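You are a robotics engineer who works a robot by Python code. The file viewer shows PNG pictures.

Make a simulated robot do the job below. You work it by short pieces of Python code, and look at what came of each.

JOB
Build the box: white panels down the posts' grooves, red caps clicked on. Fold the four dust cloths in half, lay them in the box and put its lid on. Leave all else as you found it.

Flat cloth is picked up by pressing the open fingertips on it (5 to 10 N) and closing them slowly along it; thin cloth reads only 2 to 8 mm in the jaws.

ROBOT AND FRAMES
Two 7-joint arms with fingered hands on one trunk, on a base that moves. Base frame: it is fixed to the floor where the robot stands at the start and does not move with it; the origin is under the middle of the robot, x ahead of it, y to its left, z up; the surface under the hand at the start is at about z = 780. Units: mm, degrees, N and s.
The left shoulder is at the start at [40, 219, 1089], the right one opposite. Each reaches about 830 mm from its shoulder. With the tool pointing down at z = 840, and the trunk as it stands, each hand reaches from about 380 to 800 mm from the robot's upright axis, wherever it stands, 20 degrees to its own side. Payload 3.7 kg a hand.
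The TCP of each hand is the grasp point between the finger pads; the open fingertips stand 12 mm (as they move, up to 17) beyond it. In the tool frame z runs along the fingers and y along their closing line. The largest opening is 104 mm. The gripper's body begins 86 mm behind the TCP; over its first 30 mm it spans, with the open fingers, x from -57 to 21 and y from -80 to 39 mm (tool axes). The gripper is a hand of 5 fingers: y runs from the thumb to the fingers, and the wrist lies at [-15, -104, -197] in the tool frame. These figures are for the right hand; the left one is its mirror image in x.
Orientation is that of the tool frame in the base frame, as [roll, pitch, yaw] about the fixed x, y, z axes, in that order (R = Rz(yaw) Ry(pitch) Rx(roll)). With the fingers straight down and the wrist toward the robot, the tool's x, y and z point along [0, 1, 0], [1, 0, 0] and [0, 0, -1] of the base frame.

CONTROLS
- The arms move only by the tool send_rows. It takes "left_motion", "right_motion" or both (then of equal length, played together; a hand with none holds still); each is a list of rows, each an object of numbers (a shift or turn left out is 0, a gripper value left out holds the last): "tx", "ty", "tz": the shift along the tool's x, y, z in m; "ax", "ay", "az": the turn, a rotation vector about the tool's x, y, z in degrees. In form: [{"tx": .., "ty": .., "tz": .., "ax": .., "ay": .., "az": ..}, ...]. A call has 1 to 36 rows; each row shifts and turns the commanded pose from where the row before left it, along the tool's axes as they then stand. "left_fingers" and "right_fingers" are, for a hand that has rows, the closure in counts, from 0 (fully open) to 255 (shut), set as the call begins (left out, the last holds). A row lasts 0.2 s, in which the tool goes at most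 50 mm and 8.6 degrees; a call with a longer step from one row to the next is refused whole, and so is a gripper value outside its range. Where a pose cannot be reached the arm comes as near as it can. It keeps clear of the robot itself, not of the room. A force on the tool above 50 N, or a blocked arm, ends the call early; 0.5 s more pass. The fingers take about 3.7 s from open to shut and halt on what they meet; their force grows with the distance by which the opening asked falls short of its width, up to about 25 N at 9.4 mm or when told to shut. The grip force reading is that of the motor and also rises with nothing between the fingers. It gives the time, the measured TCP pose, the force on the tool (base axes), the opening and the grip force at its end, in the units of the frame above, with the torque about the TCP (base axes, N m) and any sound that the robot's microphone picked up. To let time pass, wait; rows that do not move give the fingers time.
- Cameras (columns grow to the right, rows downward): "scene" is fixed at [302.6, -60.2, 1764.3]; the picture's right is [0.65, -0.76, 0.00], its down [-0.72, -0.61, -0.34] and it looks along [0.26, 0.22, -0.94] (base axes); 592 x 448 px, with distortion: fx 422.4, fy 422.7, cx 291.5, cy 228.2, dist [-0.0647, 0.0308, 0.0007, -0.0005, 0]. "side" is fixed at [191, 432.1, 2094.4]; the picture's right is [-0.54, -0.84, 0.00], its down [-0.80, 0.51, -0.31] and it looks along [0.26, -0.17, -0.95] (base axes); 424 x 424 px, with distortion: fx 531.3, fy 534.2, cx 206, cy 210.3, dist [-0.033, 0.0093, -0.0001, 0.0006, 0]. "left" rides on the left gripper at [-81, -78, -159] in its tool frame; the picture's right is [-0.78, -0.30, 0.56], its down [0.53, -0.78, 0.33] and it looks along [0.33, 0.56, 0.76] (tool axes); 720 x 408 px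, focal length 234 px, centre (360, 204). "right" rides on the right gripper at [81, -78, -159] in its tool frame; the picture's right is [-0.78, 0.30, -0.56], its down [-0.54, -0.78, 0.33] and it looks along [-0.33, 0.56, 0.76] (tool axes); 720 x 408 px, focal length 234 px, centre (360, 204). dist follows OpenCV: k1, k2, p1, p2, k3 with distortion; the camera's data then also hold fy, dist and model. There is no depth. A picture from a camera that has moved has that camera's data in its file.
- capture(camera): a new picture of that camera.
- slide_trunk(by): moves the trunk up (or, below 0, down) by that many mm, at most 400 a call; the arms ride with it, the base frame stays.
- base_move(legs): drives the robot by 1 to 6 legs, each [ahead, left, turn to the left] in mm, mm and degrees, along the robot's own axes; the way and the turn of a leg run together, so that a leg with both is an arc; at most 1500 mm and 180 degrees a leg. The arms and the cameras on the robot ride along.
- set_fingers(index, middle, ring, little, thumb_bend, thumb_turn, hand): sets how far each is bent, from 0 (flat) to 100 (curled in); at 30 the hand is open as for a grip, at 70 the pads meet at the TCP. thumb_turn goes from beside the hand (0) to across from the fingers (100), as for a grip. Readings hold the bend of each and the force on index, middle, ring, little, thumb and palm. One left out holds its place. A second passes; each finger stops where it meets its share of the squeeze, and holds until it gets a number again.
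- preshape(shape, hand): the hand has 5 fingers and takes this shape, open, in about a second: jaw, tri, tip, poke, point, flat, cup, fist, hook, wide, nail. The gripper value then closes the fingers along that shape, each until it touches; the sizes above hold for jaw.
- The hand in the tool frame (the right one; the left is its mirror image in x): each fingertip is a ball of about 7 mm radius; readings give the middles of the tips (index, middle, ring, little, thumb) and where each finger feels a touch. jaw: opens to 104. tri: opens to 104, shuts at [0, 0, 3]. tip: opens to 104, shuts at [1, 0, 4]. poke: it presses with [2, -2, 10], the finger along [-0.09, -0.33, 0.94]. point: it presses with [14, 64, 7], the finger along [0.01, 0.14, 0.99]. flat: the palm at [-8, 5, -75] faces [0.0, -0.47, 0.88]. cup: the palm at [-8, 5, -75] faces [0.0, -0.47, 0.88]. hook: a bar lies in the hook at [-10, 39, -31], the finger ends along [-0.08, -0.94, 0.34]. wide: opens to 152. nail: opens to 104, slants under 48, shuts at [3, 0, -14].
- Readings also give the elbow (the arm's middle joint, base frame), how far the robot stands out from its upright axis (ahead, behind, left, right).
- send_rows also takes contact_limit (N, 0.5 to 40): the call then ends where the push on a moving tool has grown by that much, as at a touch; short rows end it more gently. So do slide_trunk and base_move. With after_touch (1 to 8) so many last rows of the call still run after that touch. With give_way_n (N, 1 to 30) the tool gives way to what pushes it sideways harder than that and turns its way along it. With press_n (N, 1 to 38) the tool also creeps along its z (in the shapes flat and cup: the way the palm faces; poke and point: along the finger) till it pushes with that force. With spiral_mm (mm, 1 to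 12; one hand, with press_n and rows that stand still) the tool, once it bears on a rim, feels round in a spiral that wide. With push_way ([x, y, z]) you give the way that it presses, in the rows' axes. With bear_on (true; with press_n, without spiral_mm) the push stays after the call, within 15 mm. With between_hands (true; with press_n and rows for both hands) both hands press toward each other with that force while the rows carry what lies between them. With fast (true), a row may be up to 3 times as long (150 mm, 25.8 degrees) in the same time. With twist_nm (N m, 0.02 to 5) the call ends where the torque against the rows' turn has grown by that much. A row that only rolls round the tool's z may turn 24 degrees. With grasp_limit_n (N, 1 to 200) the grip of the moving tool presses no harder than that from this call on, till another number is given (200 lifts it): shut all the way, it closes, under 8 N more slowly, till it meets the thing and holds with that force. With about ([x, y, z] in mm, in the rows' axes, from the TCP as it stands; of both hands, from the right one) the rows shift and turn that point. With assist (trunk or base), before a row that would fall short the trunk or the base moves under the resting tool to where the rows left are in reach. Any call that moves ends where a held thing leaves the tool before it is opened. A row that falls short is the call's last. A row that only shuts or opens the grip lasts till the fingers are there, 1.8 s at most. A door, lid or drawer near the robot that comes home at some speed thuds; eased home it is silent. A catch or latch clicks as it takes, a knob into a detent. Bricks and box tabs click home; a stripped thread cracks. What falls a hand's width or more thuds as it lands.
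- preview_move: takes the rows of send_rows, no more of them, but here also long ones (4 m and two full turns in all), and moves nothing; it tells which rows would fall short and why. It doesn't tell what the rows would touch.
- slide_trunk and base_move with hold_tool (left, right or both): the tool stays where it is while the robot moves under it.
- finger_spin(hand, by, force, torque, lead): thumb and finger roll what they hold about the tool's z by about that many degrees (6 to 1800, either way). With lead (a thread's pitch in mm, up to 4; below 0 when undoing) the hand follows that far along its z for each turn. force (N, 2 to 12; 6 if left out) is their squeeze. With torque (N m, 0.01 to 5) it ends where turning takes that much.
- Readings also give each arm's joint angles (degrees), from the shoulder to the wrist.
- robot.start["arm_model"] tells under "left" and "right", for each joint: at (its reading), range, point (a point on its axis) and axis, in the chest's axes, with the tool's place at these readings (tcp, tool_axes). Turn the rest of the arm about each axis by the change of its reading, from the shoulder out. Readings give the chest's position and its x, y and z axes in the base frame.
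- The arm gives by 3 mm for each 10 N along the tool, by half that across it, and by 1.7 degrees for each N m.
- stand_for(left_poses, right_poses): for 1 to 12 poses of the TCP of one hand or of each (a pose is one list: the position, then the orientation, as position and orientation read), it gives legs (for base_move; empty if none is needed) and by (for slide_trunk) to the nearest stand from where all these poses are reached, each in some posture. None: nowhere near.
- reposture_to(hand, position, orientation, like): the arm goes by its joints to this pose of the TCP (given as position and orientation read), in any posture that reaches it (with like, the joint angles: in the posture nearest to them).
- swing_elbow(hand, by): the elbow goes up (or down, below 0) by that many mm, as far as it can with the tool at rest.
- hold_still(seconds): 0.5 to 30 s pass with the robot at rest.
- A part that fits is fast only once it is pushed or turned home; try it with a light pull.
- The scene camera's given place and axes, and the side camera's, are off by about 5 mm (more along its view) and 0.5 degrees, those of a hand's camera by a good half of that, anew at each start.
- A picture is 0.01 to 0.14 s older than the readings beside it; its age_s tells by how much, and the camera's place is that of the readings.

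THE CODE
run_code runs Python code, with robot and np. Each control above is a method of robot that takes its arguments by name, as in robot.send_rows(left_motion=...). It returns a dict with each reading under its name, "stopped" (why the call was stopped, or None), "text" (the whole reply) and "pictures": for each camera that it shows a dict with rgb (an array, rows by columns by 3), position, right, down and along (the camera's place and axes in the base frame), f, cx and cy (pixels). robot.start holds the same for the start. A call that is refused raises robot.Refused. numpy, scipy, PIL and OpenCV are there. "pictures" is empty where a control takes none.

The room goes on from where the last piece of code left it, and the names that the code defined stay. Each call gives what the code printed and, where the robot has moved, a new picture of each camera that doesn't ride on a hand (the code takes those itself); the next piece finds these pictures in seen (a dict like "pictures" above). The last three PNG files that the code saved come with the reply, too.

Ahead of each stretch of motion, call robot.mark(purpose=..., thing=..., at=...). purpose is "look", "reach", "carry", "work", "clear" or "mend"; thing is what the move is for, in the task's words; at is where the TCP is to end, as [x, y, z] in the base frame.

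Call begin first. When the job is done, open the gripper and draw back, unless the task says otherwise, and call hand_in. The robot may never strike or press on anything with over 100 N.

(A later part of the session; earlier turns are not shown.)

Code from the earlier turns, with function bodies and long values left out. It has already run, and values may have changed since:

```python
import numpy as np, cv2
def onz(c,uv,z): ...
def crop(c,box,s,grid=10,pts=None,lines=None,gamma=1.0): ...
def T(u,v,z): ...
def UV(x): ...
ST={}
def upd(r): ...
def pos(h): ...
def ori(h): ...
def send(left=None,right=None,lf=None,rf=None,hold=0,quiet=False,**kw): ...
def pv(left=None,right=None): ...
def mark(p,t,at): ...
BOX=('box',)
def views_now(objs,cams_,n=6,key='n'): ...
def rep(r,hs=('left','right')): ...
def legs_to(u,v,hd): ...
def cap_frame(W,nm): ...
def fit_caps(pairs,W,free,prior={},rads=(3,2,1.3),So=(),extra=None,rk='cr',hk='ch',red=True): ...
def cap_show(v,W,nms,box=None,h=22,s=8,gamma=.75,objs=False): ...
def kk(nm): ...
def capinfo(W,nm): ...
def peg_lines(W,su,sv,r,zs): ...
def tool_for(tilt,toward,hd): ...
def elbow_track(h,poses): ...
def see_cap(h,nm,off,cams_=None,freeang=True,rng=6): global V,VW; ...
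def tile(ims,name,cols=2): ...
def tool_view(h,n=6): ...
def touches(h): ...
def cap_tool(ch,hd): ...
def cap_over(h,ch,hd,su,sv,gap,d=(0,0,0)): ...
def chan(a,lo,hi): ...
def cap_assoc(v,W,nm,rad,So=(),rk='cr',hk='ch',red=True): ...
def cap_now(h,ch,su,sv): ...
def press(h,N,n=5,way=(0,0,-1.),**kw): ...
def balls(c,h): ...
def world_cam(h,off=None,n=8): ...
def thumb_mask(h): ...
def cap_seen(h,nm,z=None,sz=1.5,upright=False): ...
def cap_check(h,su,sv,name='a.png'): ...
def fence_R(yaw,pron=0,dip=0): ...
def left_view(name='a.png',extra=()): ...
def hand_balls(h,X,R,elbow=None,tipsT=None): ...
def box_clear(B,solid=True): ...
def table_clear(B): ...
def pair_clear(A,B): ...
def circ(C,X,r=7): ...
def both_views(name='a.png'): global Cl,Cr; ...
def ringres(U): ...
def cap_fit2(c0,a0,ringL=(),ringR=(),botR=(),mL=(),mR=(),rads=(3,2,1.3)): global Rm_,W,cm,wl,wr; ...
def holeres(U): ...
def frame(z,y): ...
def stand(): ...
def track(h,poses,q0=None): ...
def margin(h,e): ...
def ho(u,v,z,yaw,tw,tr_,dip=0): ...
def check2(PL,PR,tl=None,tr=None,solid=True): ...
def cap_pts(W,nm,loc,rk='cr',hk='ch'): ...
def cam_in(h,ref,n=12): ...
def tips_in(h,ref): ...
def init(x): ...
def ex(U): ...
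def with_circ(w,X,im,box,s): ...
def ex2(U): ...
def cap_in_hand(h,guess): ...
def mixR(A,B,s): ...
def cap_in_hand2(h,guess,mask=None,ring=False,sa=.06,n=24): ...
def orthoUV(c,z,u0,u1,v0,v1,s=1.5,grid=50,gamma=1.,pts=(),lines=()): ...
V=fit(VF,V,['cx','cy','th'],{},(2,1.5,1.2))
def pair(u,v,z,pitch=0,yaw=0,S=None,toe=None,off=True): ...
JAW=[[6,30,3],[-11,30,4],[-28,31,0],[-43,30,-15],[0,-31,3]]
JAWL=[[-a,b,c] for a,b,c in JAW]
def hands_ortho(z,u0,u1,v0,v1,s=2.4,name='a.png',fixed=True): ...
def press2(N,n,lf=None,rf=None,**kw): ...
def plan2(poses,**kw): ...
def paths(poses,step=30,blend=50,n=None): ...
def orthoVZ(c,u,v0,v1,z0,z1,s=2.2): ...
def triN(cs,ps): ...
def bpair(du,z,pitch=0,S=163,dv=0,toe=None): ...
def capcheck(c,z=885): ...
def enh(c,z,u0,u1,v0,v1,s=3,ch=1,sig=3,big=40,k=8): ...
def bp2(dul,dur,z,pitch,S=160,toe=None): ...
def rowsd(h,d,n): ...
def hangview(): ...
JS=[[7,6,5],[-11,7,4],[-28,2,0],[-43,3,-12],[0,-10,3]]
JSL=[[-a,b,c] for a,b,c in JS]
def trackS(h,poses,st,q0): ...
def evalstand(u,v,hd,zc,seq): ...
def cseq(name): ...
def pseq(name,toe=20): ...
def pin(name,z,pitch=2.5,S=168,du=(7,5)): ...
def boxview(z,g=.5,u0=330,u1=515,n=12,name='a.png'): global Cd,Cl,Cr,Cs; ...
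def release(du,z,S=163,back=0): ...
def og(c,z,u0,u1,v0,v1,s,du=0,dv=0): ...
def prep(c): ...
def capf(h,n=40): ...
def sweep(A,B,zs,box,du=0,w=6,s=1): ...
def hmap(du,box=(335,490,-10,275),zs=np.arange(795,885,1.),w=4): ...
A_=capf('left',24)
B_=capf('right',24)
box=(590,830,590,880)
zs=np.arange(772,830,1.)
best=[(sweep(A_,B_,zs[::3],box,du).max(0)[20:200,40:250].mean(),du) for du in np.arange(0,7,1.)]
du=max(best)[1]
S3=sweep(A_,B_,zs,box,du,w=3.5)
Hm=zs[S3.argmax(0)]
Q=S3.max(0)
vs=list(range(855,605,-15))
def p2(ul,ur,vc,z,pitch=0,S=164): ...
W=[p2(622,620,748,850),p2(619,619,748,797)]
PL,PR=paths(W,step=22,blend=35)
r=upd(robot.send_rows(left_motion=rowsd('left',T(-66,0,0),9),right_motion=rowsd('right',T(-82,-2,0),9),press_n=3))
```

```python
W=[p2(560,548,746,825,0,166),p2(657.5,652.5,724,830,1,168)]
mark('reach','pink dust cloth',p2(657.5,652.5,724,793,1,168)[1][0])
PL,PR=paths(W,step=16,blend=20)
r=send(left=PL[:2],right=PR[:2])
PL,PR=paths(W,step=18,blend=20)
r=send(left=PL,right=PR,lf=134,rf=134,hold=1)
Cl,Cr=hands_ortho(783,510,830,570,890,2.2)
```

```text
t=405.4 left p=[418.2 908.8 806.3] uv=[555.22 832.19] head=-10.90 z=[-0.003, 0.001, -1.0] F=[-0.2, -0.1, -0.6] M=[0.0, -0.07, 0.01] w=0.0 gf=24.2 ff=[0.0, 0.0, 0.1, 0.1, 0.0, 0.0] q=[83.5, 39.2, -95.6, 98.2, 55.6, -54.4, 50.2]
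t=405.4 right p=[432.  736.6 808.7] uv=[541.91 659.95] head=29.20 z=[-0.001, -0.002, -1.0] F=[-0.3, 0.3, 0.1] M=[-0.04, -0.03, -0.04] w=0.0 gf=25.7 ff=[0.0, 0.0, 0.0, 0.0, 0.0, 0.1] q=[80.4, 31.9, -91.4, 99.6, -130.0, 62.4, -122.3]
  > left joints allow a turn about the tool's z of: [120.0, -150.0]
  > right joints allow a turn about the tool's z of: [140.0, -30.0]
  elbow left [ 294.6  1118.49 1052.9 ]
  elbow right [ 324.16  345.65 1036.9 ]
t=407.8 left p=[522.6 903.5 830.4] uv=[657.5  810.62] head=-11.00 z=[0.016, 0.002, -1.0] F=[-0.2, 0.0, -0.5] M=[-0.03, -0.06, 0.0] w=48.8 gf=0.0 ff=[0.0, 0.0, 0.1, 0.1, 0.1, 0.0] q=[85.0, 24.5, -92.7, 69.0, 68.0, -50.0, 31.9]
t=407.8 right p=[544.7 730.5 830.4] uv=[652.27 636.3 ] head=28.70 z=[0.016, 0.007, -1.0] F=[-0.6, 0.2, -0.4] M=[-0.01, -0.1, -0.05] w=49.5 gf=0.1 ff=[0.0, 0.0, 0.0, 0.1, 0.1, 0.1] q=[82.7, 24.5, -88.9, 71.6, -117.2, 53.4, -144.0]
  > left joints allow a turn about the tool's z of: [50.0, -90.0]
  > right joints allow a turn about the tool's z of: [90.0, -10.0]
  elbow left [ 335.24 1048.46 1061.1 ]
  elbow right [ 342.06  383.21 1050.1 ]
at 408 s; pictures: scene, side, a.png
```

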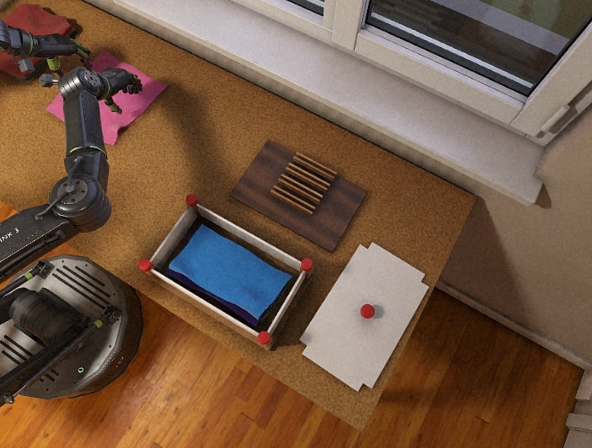

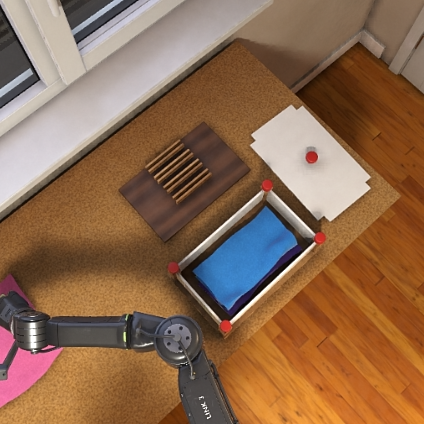

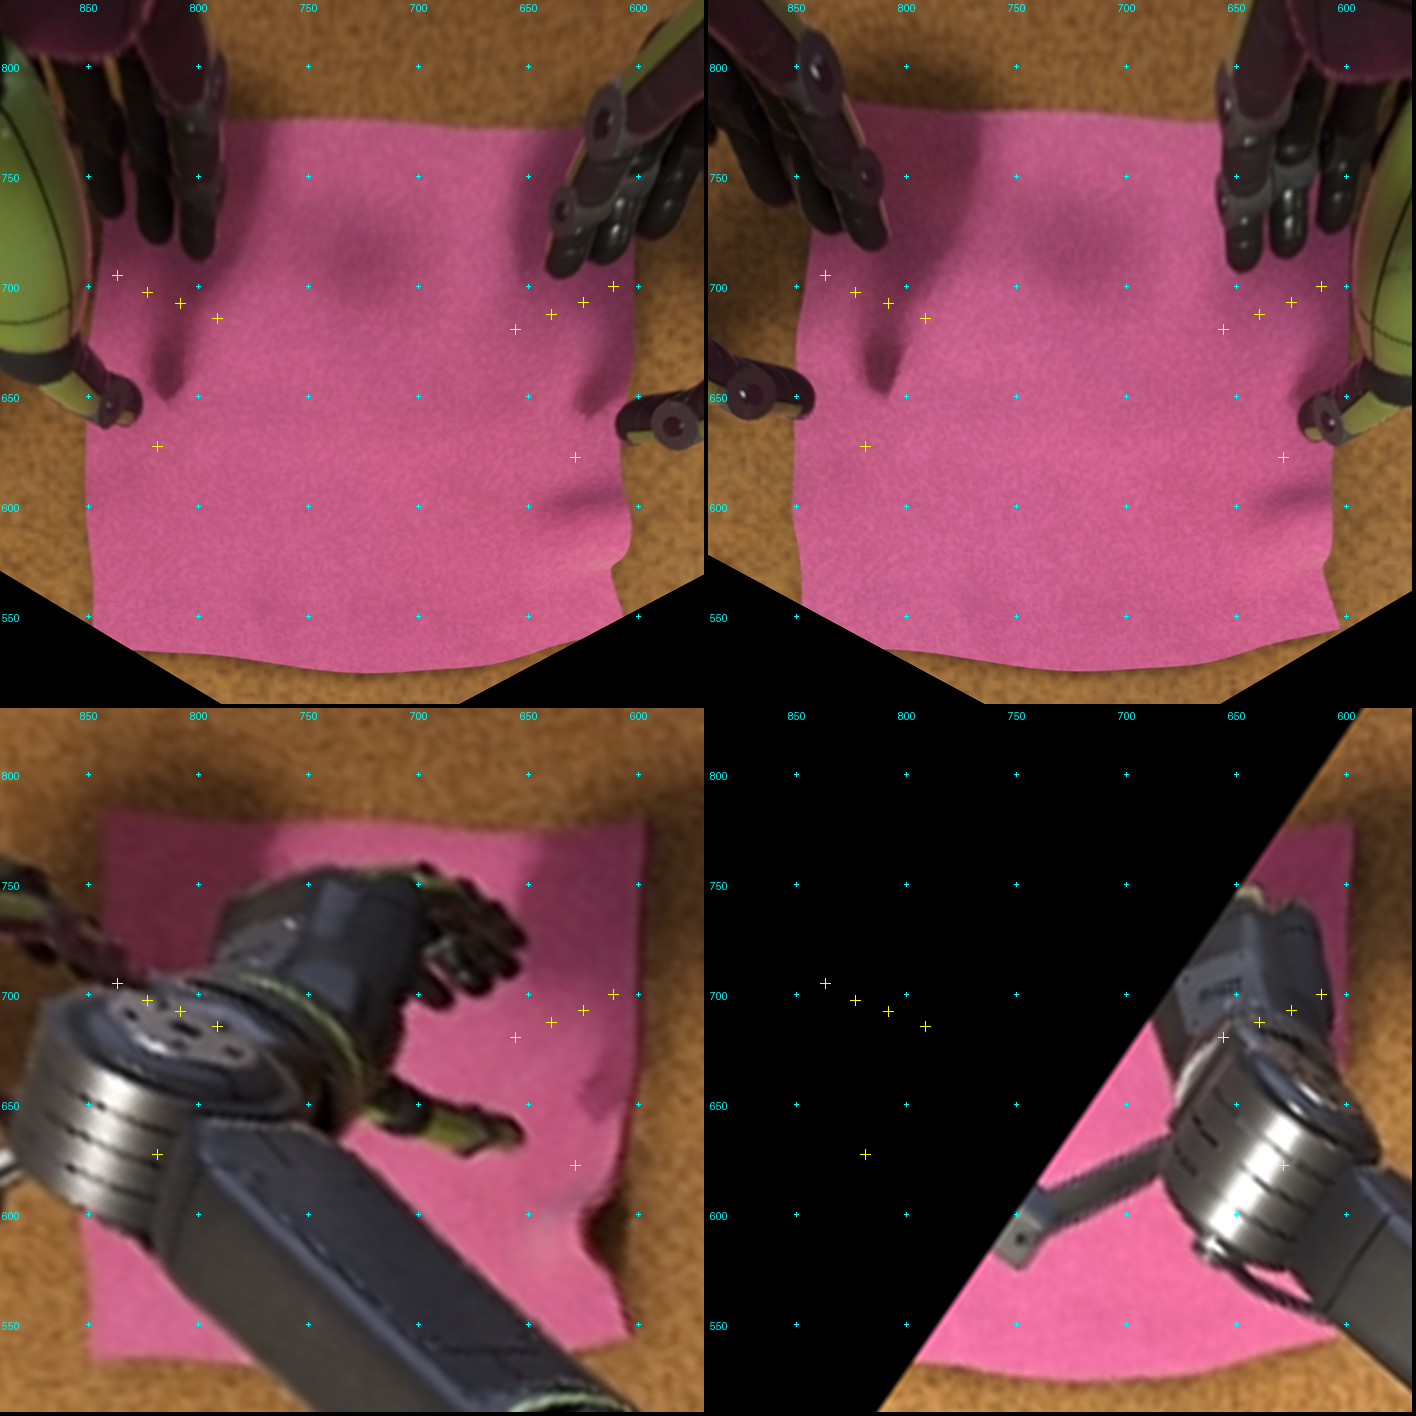

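```python
A=p2(657,654,726.5,796.5,.5,168)
PL,PR=paths([A],step=10)
r=send(left=PL,right=PR,lf=120,rf=120,hold=1)
mark('work','pink dust cloth: pinch up its midline',pos('right'))
r=press2(7,5)
if min(ST['left_force'][2],ST['right_force'][2])>4.5:
    r=press2(7,11,lf=255,rf=255)
print(ST['left_fingertips'],ST['right_fingertips'])
Cl,Cr=hands_ortho(783,510,830,570,890,2.2)
tile([crop(Cl,(330,20,600,300),3.2,grid=0,gamma=.8),crop(Cr,(120,20,390,300),3.2,grid=0,gamma=.8)],'b.png')
```

```text
t=409.3 left p=[521.3 906.2 795.8] uv=[656.64 813.49] head=-11.00 z=[0.014, 0.001, -1.0] F=[-0.3, -0.3, -0.2] M=[0.02, -0.06, 0.04] w=53.5 gf=0.1 ff=[0.0, 0.1, 0.0, 0.0, 0.1, 0.0] q=[81.4, 24.2, -93.1, 67.4, 65.6, -46.9, 32.1]
t=409.3 right p=[545.5 733.7 796.5] uv=[653.56 639.33] head=29.10 z=[0.01, -0.0, -1.0] F=[-0.3, 0.2, -0.1] M=[-0.03, -0.05, -0.03] w=54.1 gf=0.0 ff=[0.0, 0.1, 0.1, 0.0, 0.1, 0.1] q=[79.8, 22.9, -90.0, 68.6, -118.6, 50.4, -144.5]
  > left joints allow a turn about the tool's z of: [50.0, -90.0]
  > right joints allow a turn about the tool's z of: [80.0, -10.0]
  elbow left [ 332.74 1046.73 1042.  ]
  elbow right [ 342.31  391.17 1034.  ]
t=410.8 left p=[521.4 906.1 791.7] uv=[656.73 813.38] head=-11.00 z=[0.014, 0.001, -1.0] F=[-0.1, -0.5, 6.8] M=[0.09, 0.14, 0.02] w=54.8 gf=0.1 ff=[0.1, 0.0, 0.0, 0.0, 0.0, 0.0] q=[80.8, 23.7, -93.0, 66.3, 65.8, -46.5, 31.4]
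t=410.8 right p=[546.  733.9 794.2] uv=[654.09 639.45] head=29.10 z=[0.012, 0.001, -1.0] F=[-0.6, -0.1, 8.3] M=[-0.13, 0.11, -0.05] w=55.8 gf=0.1 ff=[0.0, 0.1, 0.0, 0.0, 0.1, 0.0] q=[79.4, 22.5, -90.1, 67.5, -118.5, 49.8, -145.0]
  > left_mean force: [-0.31, -0.18, 4.51]
  > right_mean force: [-0.53, 0.0, 4.98]
  > left joints allow a turn about the tool's z of: [50.0, -90.0]
  > right joints allow a turn about the tool's z of: [80.0, -10.0]
  elbow left [ 333.37 1043.7  1038.8 ]
  elbow right [ 342.93  393.19 1032.  ]
t=416.0 left p=[522.1 904.1 792.4] uv=[657.1  811.29] head=-11.10 z=[0.019, -0.002, -1.0] F=[-1.1, -2.5, 7.3] M=[0.0, 0.0, 0.04] w=0.0 gf=25.1 ff=[0.0, 0.0, 0.1, 0.0, 0.0, 0.0] q=[80.7, 23.7, -92.8, 66.5, 65.5, -46.3, 31.7]
t=416.0 right p=[546.  735.6 796. ] uv=[654.35 641.13] head=29.10 z=[0.015, 0.006, -1.0] F=[2.0, 2.7, 6.7] M=[0.01, 0.0, -0.1] w=0.0 gf=25.1 ff=[0.1, 0.1, 0.1, 0.0, 0.0, 0.1] q=[79.5, 22.5, -90.0, 67.9, -118.7, 49.7, -144.5]
  > left_mean force: [0.06, -2.71, 7.29]
  > right_mean force: [1.55, 2.68, 7.87]
  > left joints allow a turn about the tool's z of: [50.0, -90.0]
  > right joints allow a turn about the tool's z of: [80.0, -10.0]
  elbow left [ 333.36 1043.6  1038.1 ]
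  elbow right [ 342.82  393.11 1033.1 ]
[[-5.8, 0.1, 2.8], [12.5, 0.0, 3.4], [28.3, -1.1, -0.2], [41.6, 2.4, -11.9], [-0.6, -17.9, 2.3]] [[6.9, 1.6, 3.5], [-6.8, -0.4, 5.0], [-27.3, -0.2, 0.9], [-43.1, 1.9, -12.0], [1.3, -14.0, 1.8]]
at 416 s; pictures: scene, side, a.png, b.png
```

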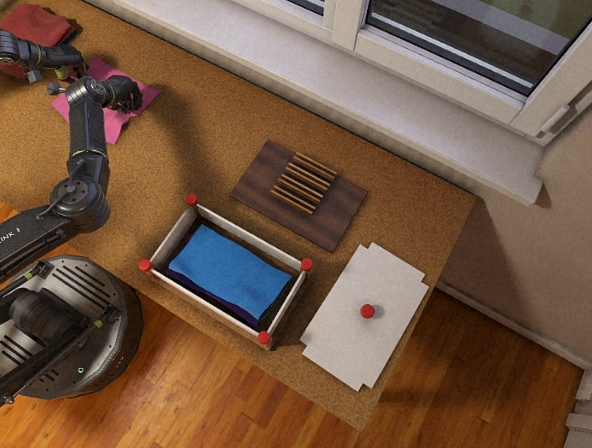

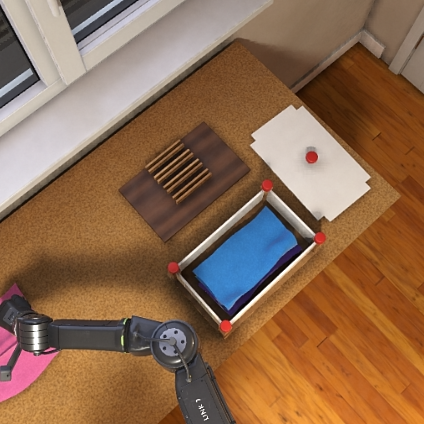

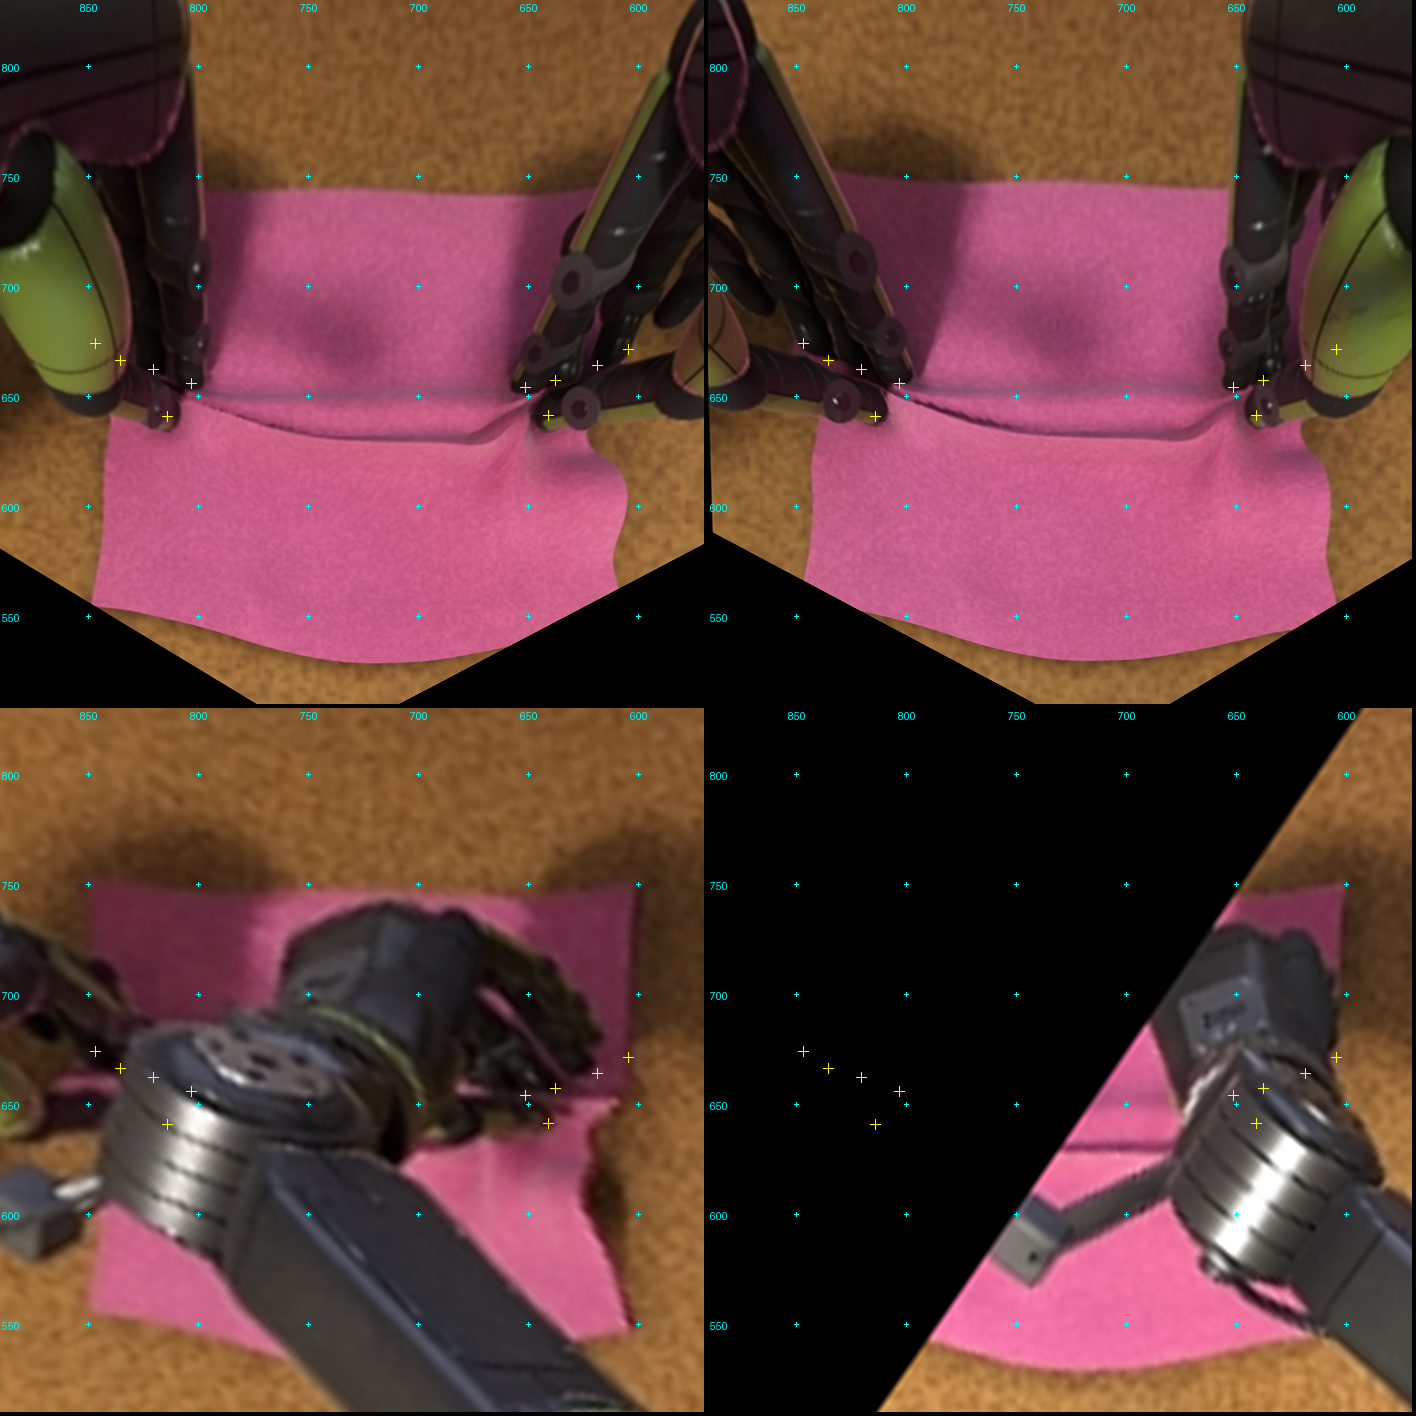

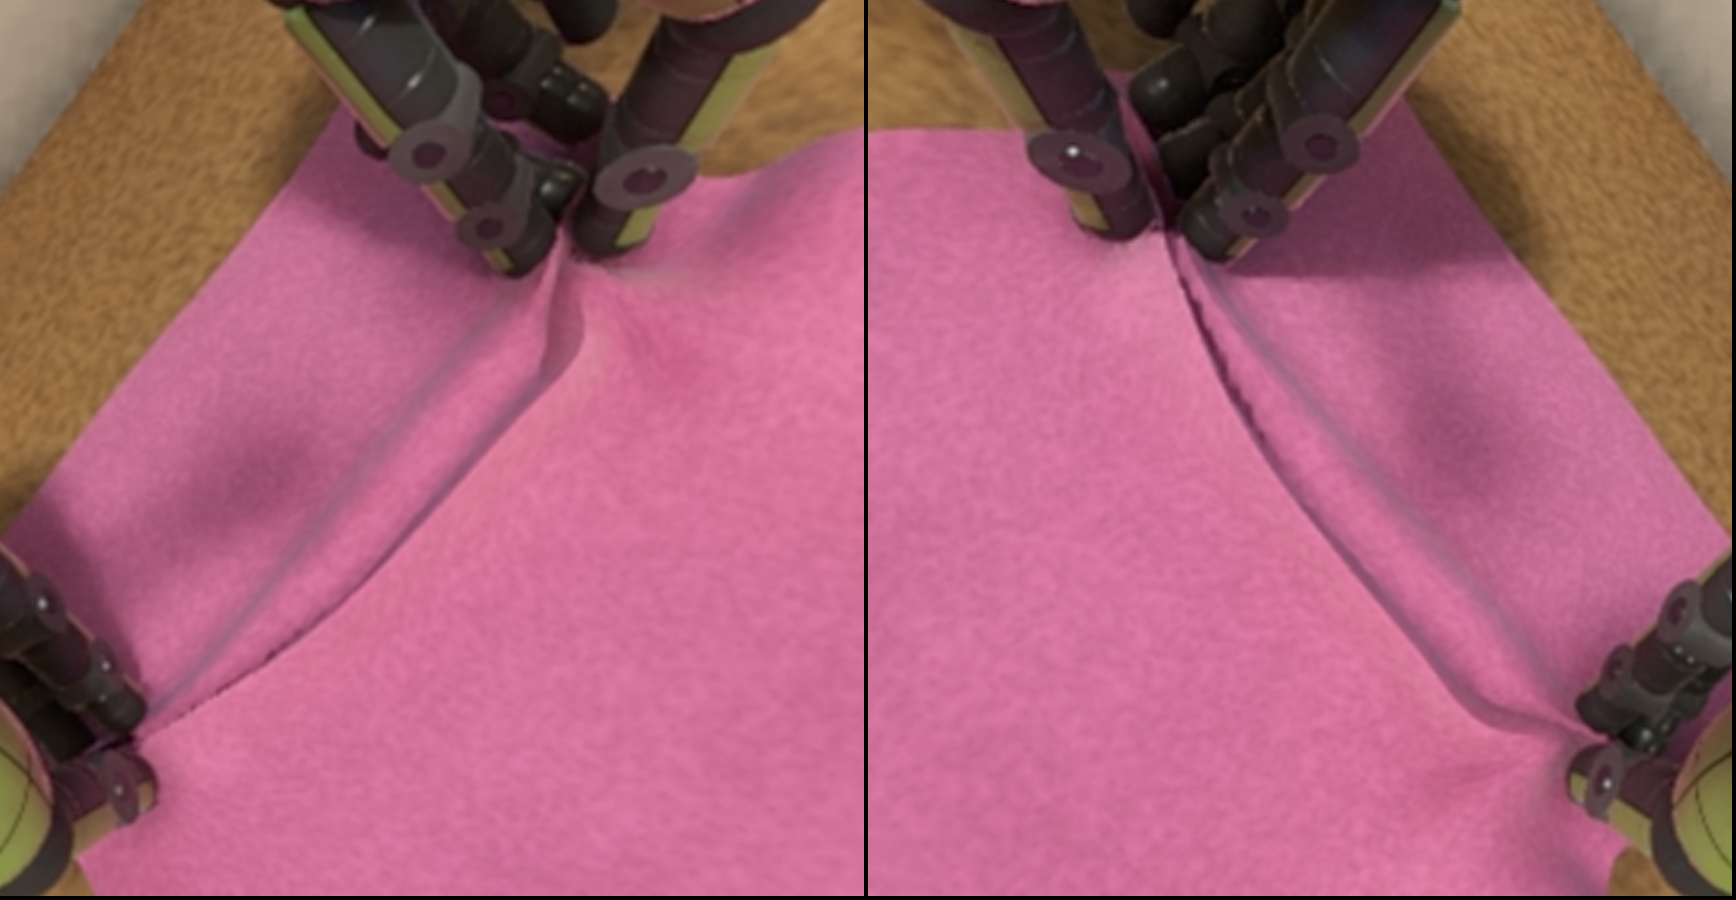

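```python
def rowsd2(h,ds):
    R=ori(h); return [dict(zip(('tx','ty','tz'),map(float,R.T@np.array(d,float)/1000))) for d in ds]
zz=[3,4,5,7,9,11,11,8];vv=[2,1.2,.6,0,0,0,0,0]
r=upd(robot.send_rows(left_motion=rowsd2('left',[T(0,-a,b) for a,b in zip(vv,zz)]),right_motion=rowsd2('right',[T(0,a,b) for a,b in zip(vv,zz)])));rep(r)
Cl=world_cam('left');Cr=world_cam('right')
tile([crop(Cl,(290,0,640,370),2.3,grid=0,gamma=.9),crop(Cr,(80,0,430,370),2.3,grid=0,gamma=.9)],'b.png')
```

```text
t=418.0 left p=[522.5 902.  845.9] uv=[657.17 809.16] head=-11.00 z=[0.016, 0.0, -1.0] F=[-0.2, -0.3, -0.5] M=[-0.01, -0.06, 0.01] w=0.0 gf=24.9 ff=[0.1, 0.0, 0.2, 0.0, 0.0, 0.0] q=[85.2, 24.7, -90.1, 69.6, 67.8, -52.6, 31.1]
t=418.0 right p=[545.5 737.6 848.6] uv=[654.17 643.18] head=29.10 z=[0.009, 0.001, -1.0] F=[-0.4, 0.4, -0.6] M=[0.0, -0.06, -0.04] w=0.0 gf=25.0 ff=[0.0, 0.0, 0.0, 0.0, 0.0, 0.1] q=[84.6, 23.3, -88.4, 70.6, -115.1, 55.4, -145.4]
  > left joints allow a turn about the tool's z of: [50.0, -90.0]
  > right joints allow a turn about the tool's z of: [90.0, -10.0]
  elbow left [ 334.17 1048.74 1063.  ]
  elbow right [ 345.19  388.89 1060.1 ]
at 418 s; pictures: scene, side, b.png
```

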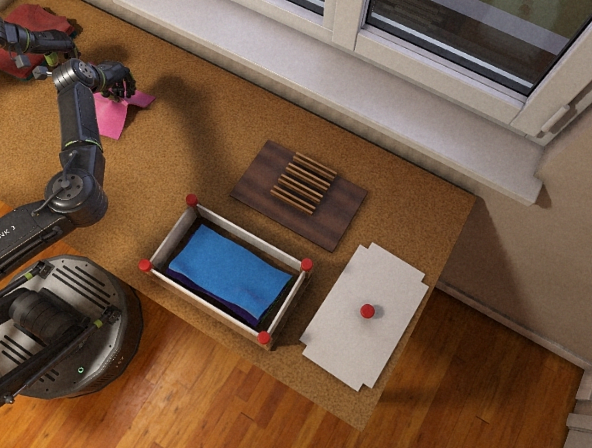

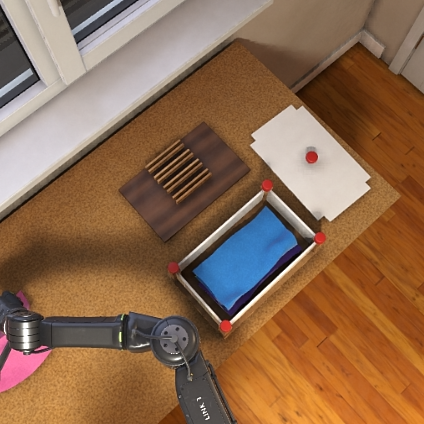

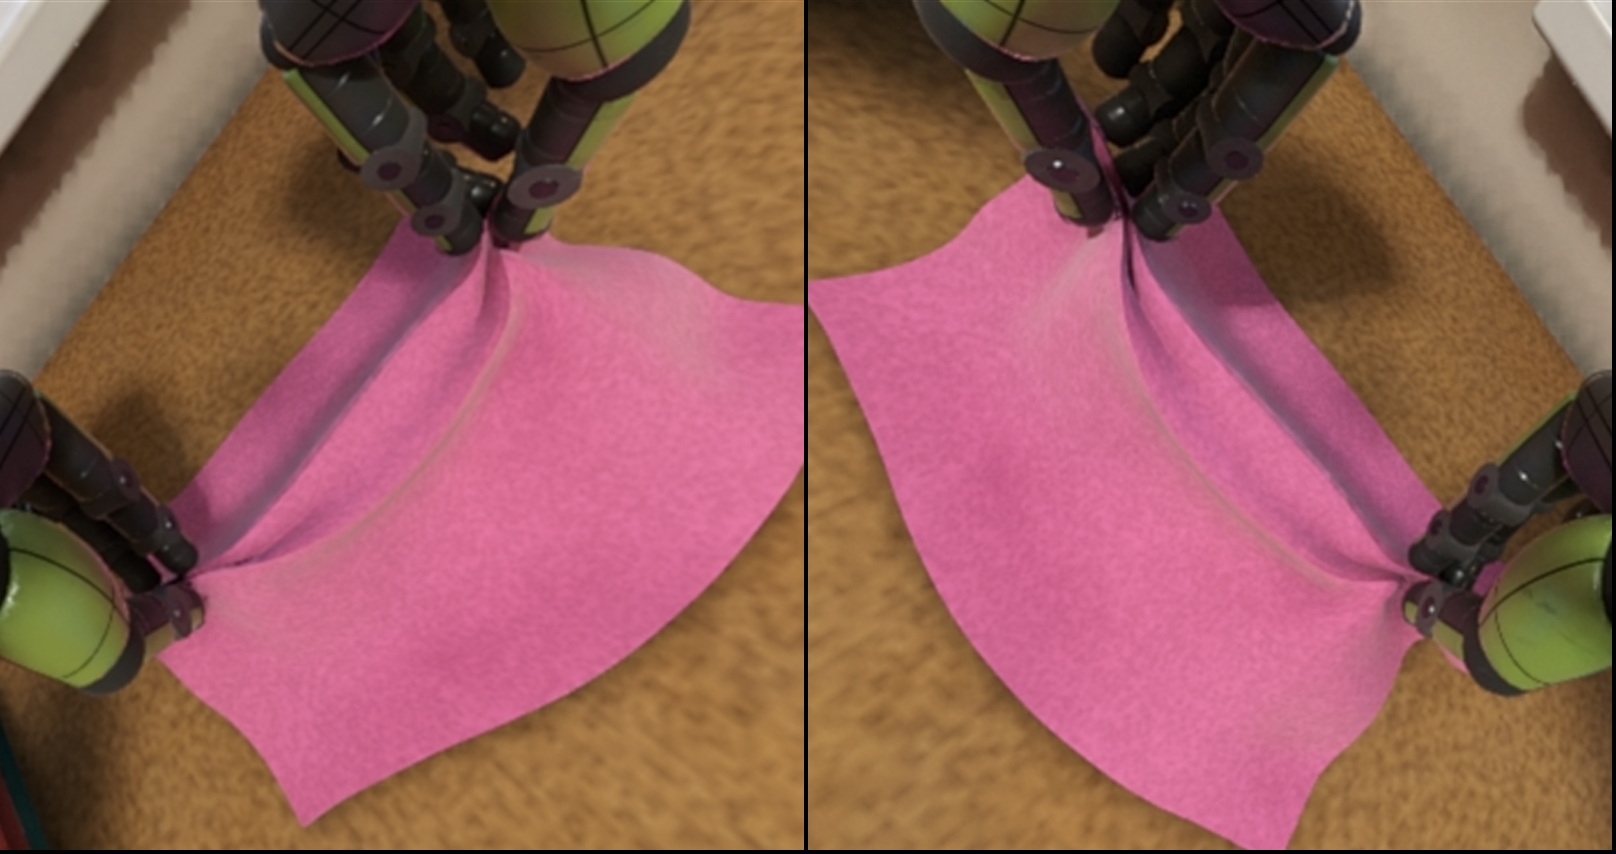

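```python
W=[pair(645,726,925,0,S=160),pair(560,726,985,0,S=160),pair(425,726,1035,0,S=160,yaw=.5)]
mark('work','pink dust cloth: fold it in half by lifting its midline',W[-1][1][0])
PL,PR=paths(W,step=21,blend=50)
r=send(left=PL,right=PR,hold=1)
Cl=world_cam('left');Cr=world_cam('right')
tile([crop(Cl,(290,0,620,350),2.2,grid=20,gamma=1),crop(Cr,(100,0,430,350),2.2,grid=20,gamma=1)],'b.png')
```

```text
t=422.3 left p=[ 292.4  866.6 1035.4] uv=[424.37 810.19] head=-10.50 z=[-0.006, -0.002, -1.0] F=[0.1, -1.7, -0.6] M=[-0.02, -0.08, 0.04] w=0.0 gf=24.7 ff=[0.0, 0.0, 0.1, 0.1, 0.0, 0.1] q=[109.0, 43.7, -80.8, 121.9, 81.9, -82.6, 60.3]
t=422.3 right p=[ 319.4  702.5 1035.9] uv=[425.36 643.89] head=29.30 z=[0.0, 0.0, -1.0] F=[-0.7, 1.9, -0.3] M=[-0.01, -0.06, -0.06] w=0.0 gf=25.4 ff=[0.0, 0.0, 0.0, 0.0, 0.0, 0.1] q=[106.0, 39.1, -77.1, 121.2, -100.7, 86.5, -116.3]
  > left joints allow a turn about the tool's z of: [200.0, -150.0]
  > right joints allow a turn about the tool's z of: [330.0, -40.0]
  elbow left [ 266.26 1138.36 1169.9 ]
  elbow right [ 295.05  310.77 1163.1 ]
at 423 s; pictures: scene, side, b.png
```

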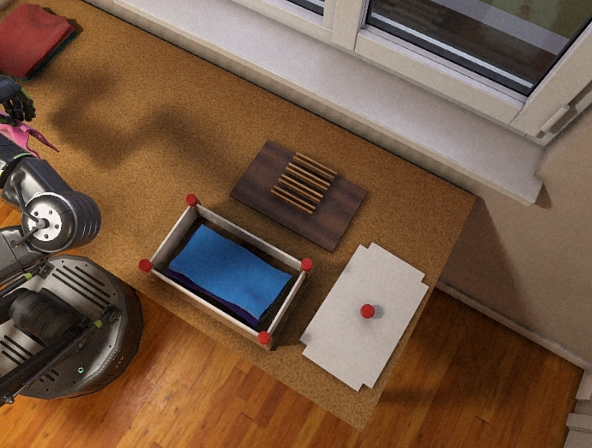

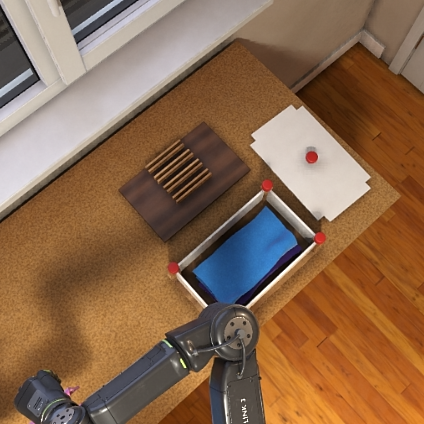

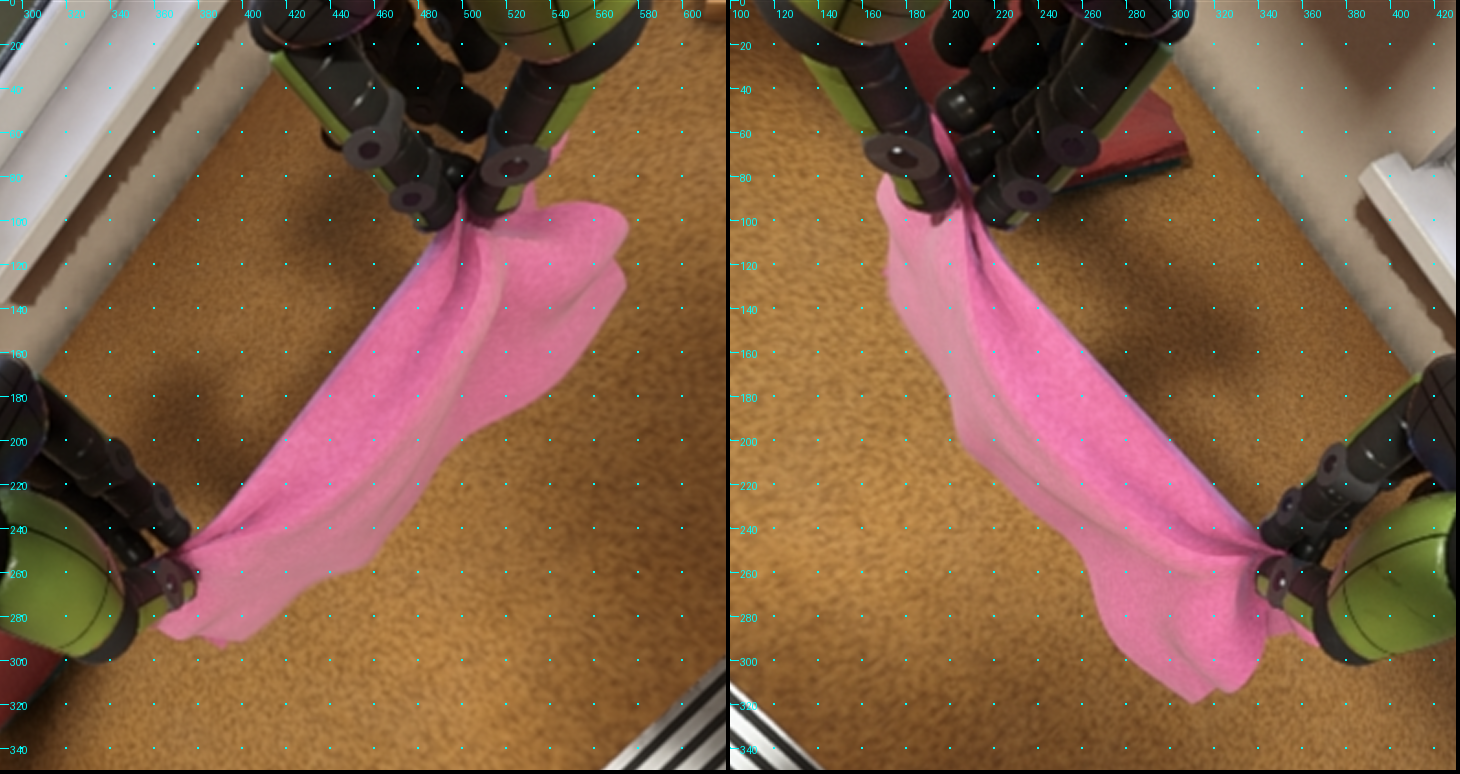

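```python
mark('carry','pink dust cloth, folded, into the box',bpair(50,860)[1][0])
lg=legs_to(-45,121,10.2);print(lg)
r=upd(robot.base_move(legs=lg));rep(r);print(ST['robot x, y, heading'],UV(np.r_[ST['robot x, y, heading'][:2],0]))
Cl=world_cam('left');Cr=world_cam('right');VS=views_now([BOX],('scene','side'));Cs,Cd=[v.C(V) for v in VS]
hangview(); tile(capcheck(Cl)+capcheck(Cr),'b.png',4)
```

```text
[[-56.9, -592.0, 0.5]]
t=426.4 left p=[ 339.   282.  1034.8] uv=[378.94 225.5 ] head=-9.50 z=[-0.006, -0.003, -1.0] F=[0.1, -1.5, -0.5] M=[0.01, -0.07, 0.04] w=0.0 gf=25.1 ff=[0.0, 0.0, 0.0, 0.1, 0.0, 0.0] q=[109.0, 43.6, -80.9, 121.8, 81.8, -82.6, 60.4]
t=426.4 right p=[ 368.7  118.8 1035.6] uv=[382.75  59.66] head=30.30 z=[0.001, -0.002, -1.0] F=[-0.8, 1.8, -0.3] M=[-0.04, -0.08, -0.08] w=0.0 gf=25.0 ff=[0.0, 0.1, 0.1, 0.0, 0.0, 0.1] q=[105.9, 39.1, -77.2, 121.1, -100.8, 86.4, -116.3]
  elbow left [ 215.57  549.85 1169.9 ]
  elbow right [ 259.94 -277.18 1163.  ]
[-58.1, 109.0, 11.1] [-40.33 116.75   0.  ]
at 427 s; pictures: scene, side, a.png, b.png
```

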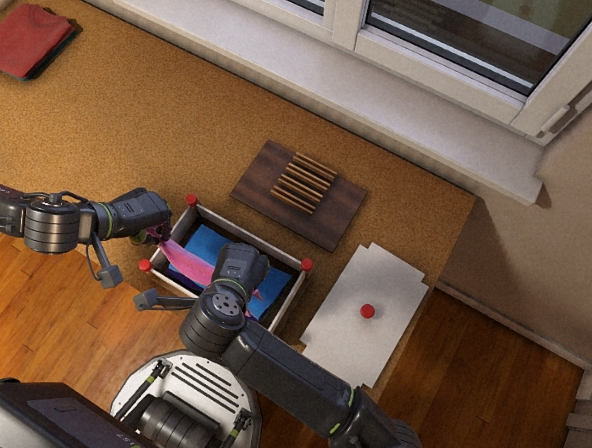

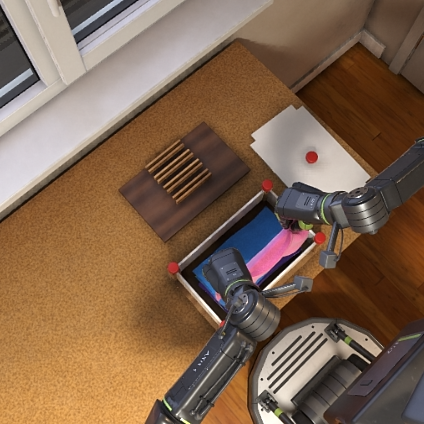

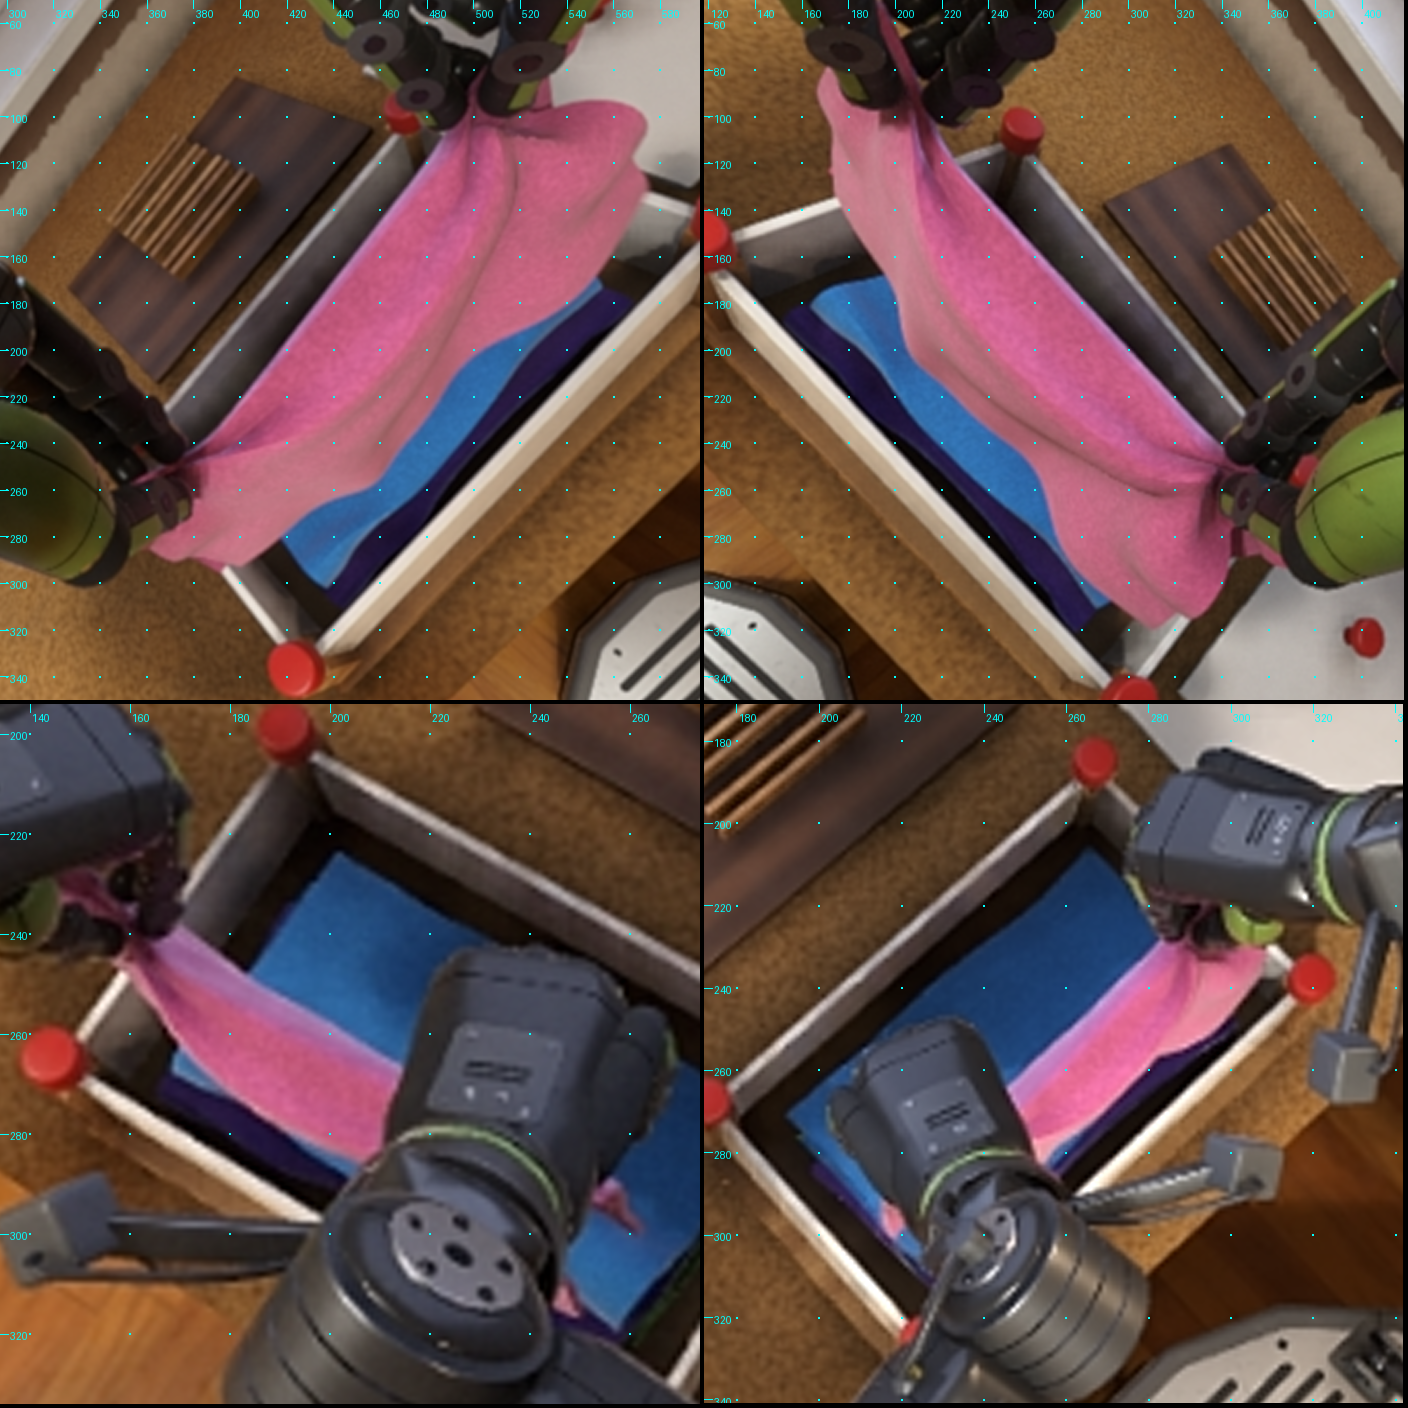

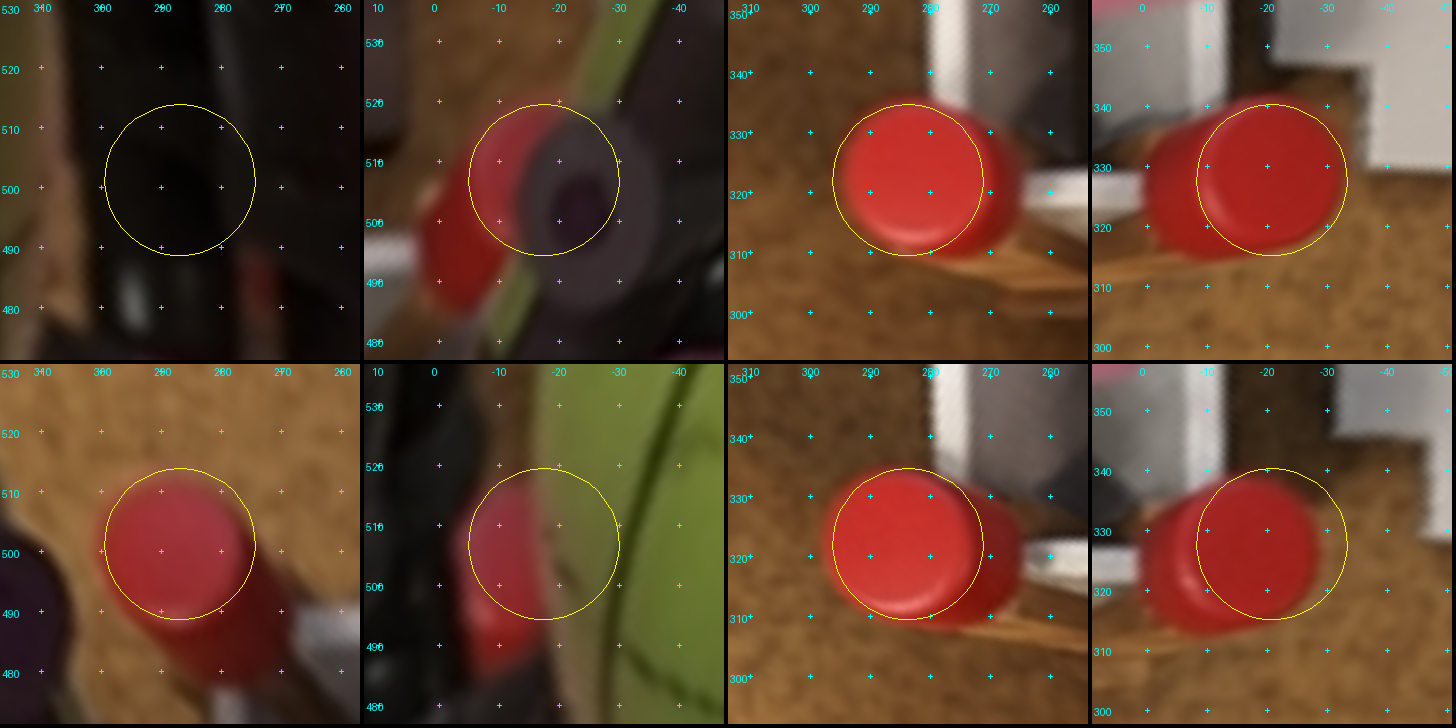

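```python
print('near left',triN([Cl,Cr],[(390,294),(172,124)]),UV(pos('left')))
print('near right',triN([Cl,Cr],[(574,129),(310,319)]),UV(pos('right')))
print('mid',triN([Cl,Cr],[(457,257),(207,205)]))
for z in(910,925,940): print('far right',z,UV(onz(Cs,(262,300),z)))
W=[bpair(-52,985,-3,S=158),bpair(-52,962,-4,S=158),bpair(-36,948,-4,S=158),bpair(-8,928,-4,S=158),bpair(22,898,-4,S=158),bpair(46,861,-2,S=158)]
PL,PR=paths(W,step=15,blend=12)
check2(PL,PR,JAWL,JAW,solid=False);pv(PL,PR)
```

```text
near left (array([368.5, 263.6, 934.4]), [0.2, 0.2]) [ 378.94  225.5  1034.8 ]
near right (array([340.3,  28.2, 958.2]), [1.6, 1.6]) [ 382.75   59.66 1035.6 ]
mid (array([347.9, 180.7, 916.9]), [0.8, 0.8])
far right 910 [387.21  17.86 910.  ]
far right 925 [385.49  15.61 925.  ]
far right 940 [383.77  13.35 940.  ]
rows: boxL boxR tabL tabR pair errL errR elbL elbR
[[ 138  129  118  107   96   84   74   68   66   65   55   43   33   20    7   -2   -7]
 [ 145  134  122  109   96   84   75   69   66   66   56   44   33   21    7   -2   -6]
 [ 240  230  216  203  189  174  163  154  146  137  128  118  107   96   85   75   71]
 [ 241  231  217  204  190  175  164  155  147  138  128  118  108   97   85   76   72]
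 [  13   13   13   12   12   12   12   12   12   12   12   12   12   12   12   12   12]
 [   0    0    0    0    0    0    0    0    0    0    0    0    0    0    0    0    0]
 [   0    0    0    0    0    0    0    0    0    0    0    0    0    0    0    0    0]
 [1167 1163 1159 1153 1147 1141 1134 1129 1124 1119 1114 1108 1103 1097 1090 1085 1082]
 [1160 1155 1148 1142 1135 1128 1121 1116 1111 1106 1100 1095 1090 1084 1077 1072 1070]]
[ 245.95  528.52 1082.47    0.     88.93   38.4   -93.85  108.9    59.18  -64.05   57.48] [ 273.39 -274.06 1069.72    0.     86.09   38.86  -90.14  110.07 -122.72   67.82 -121.34]
every row is in reach
at 427 s; pictures: scene, side
```

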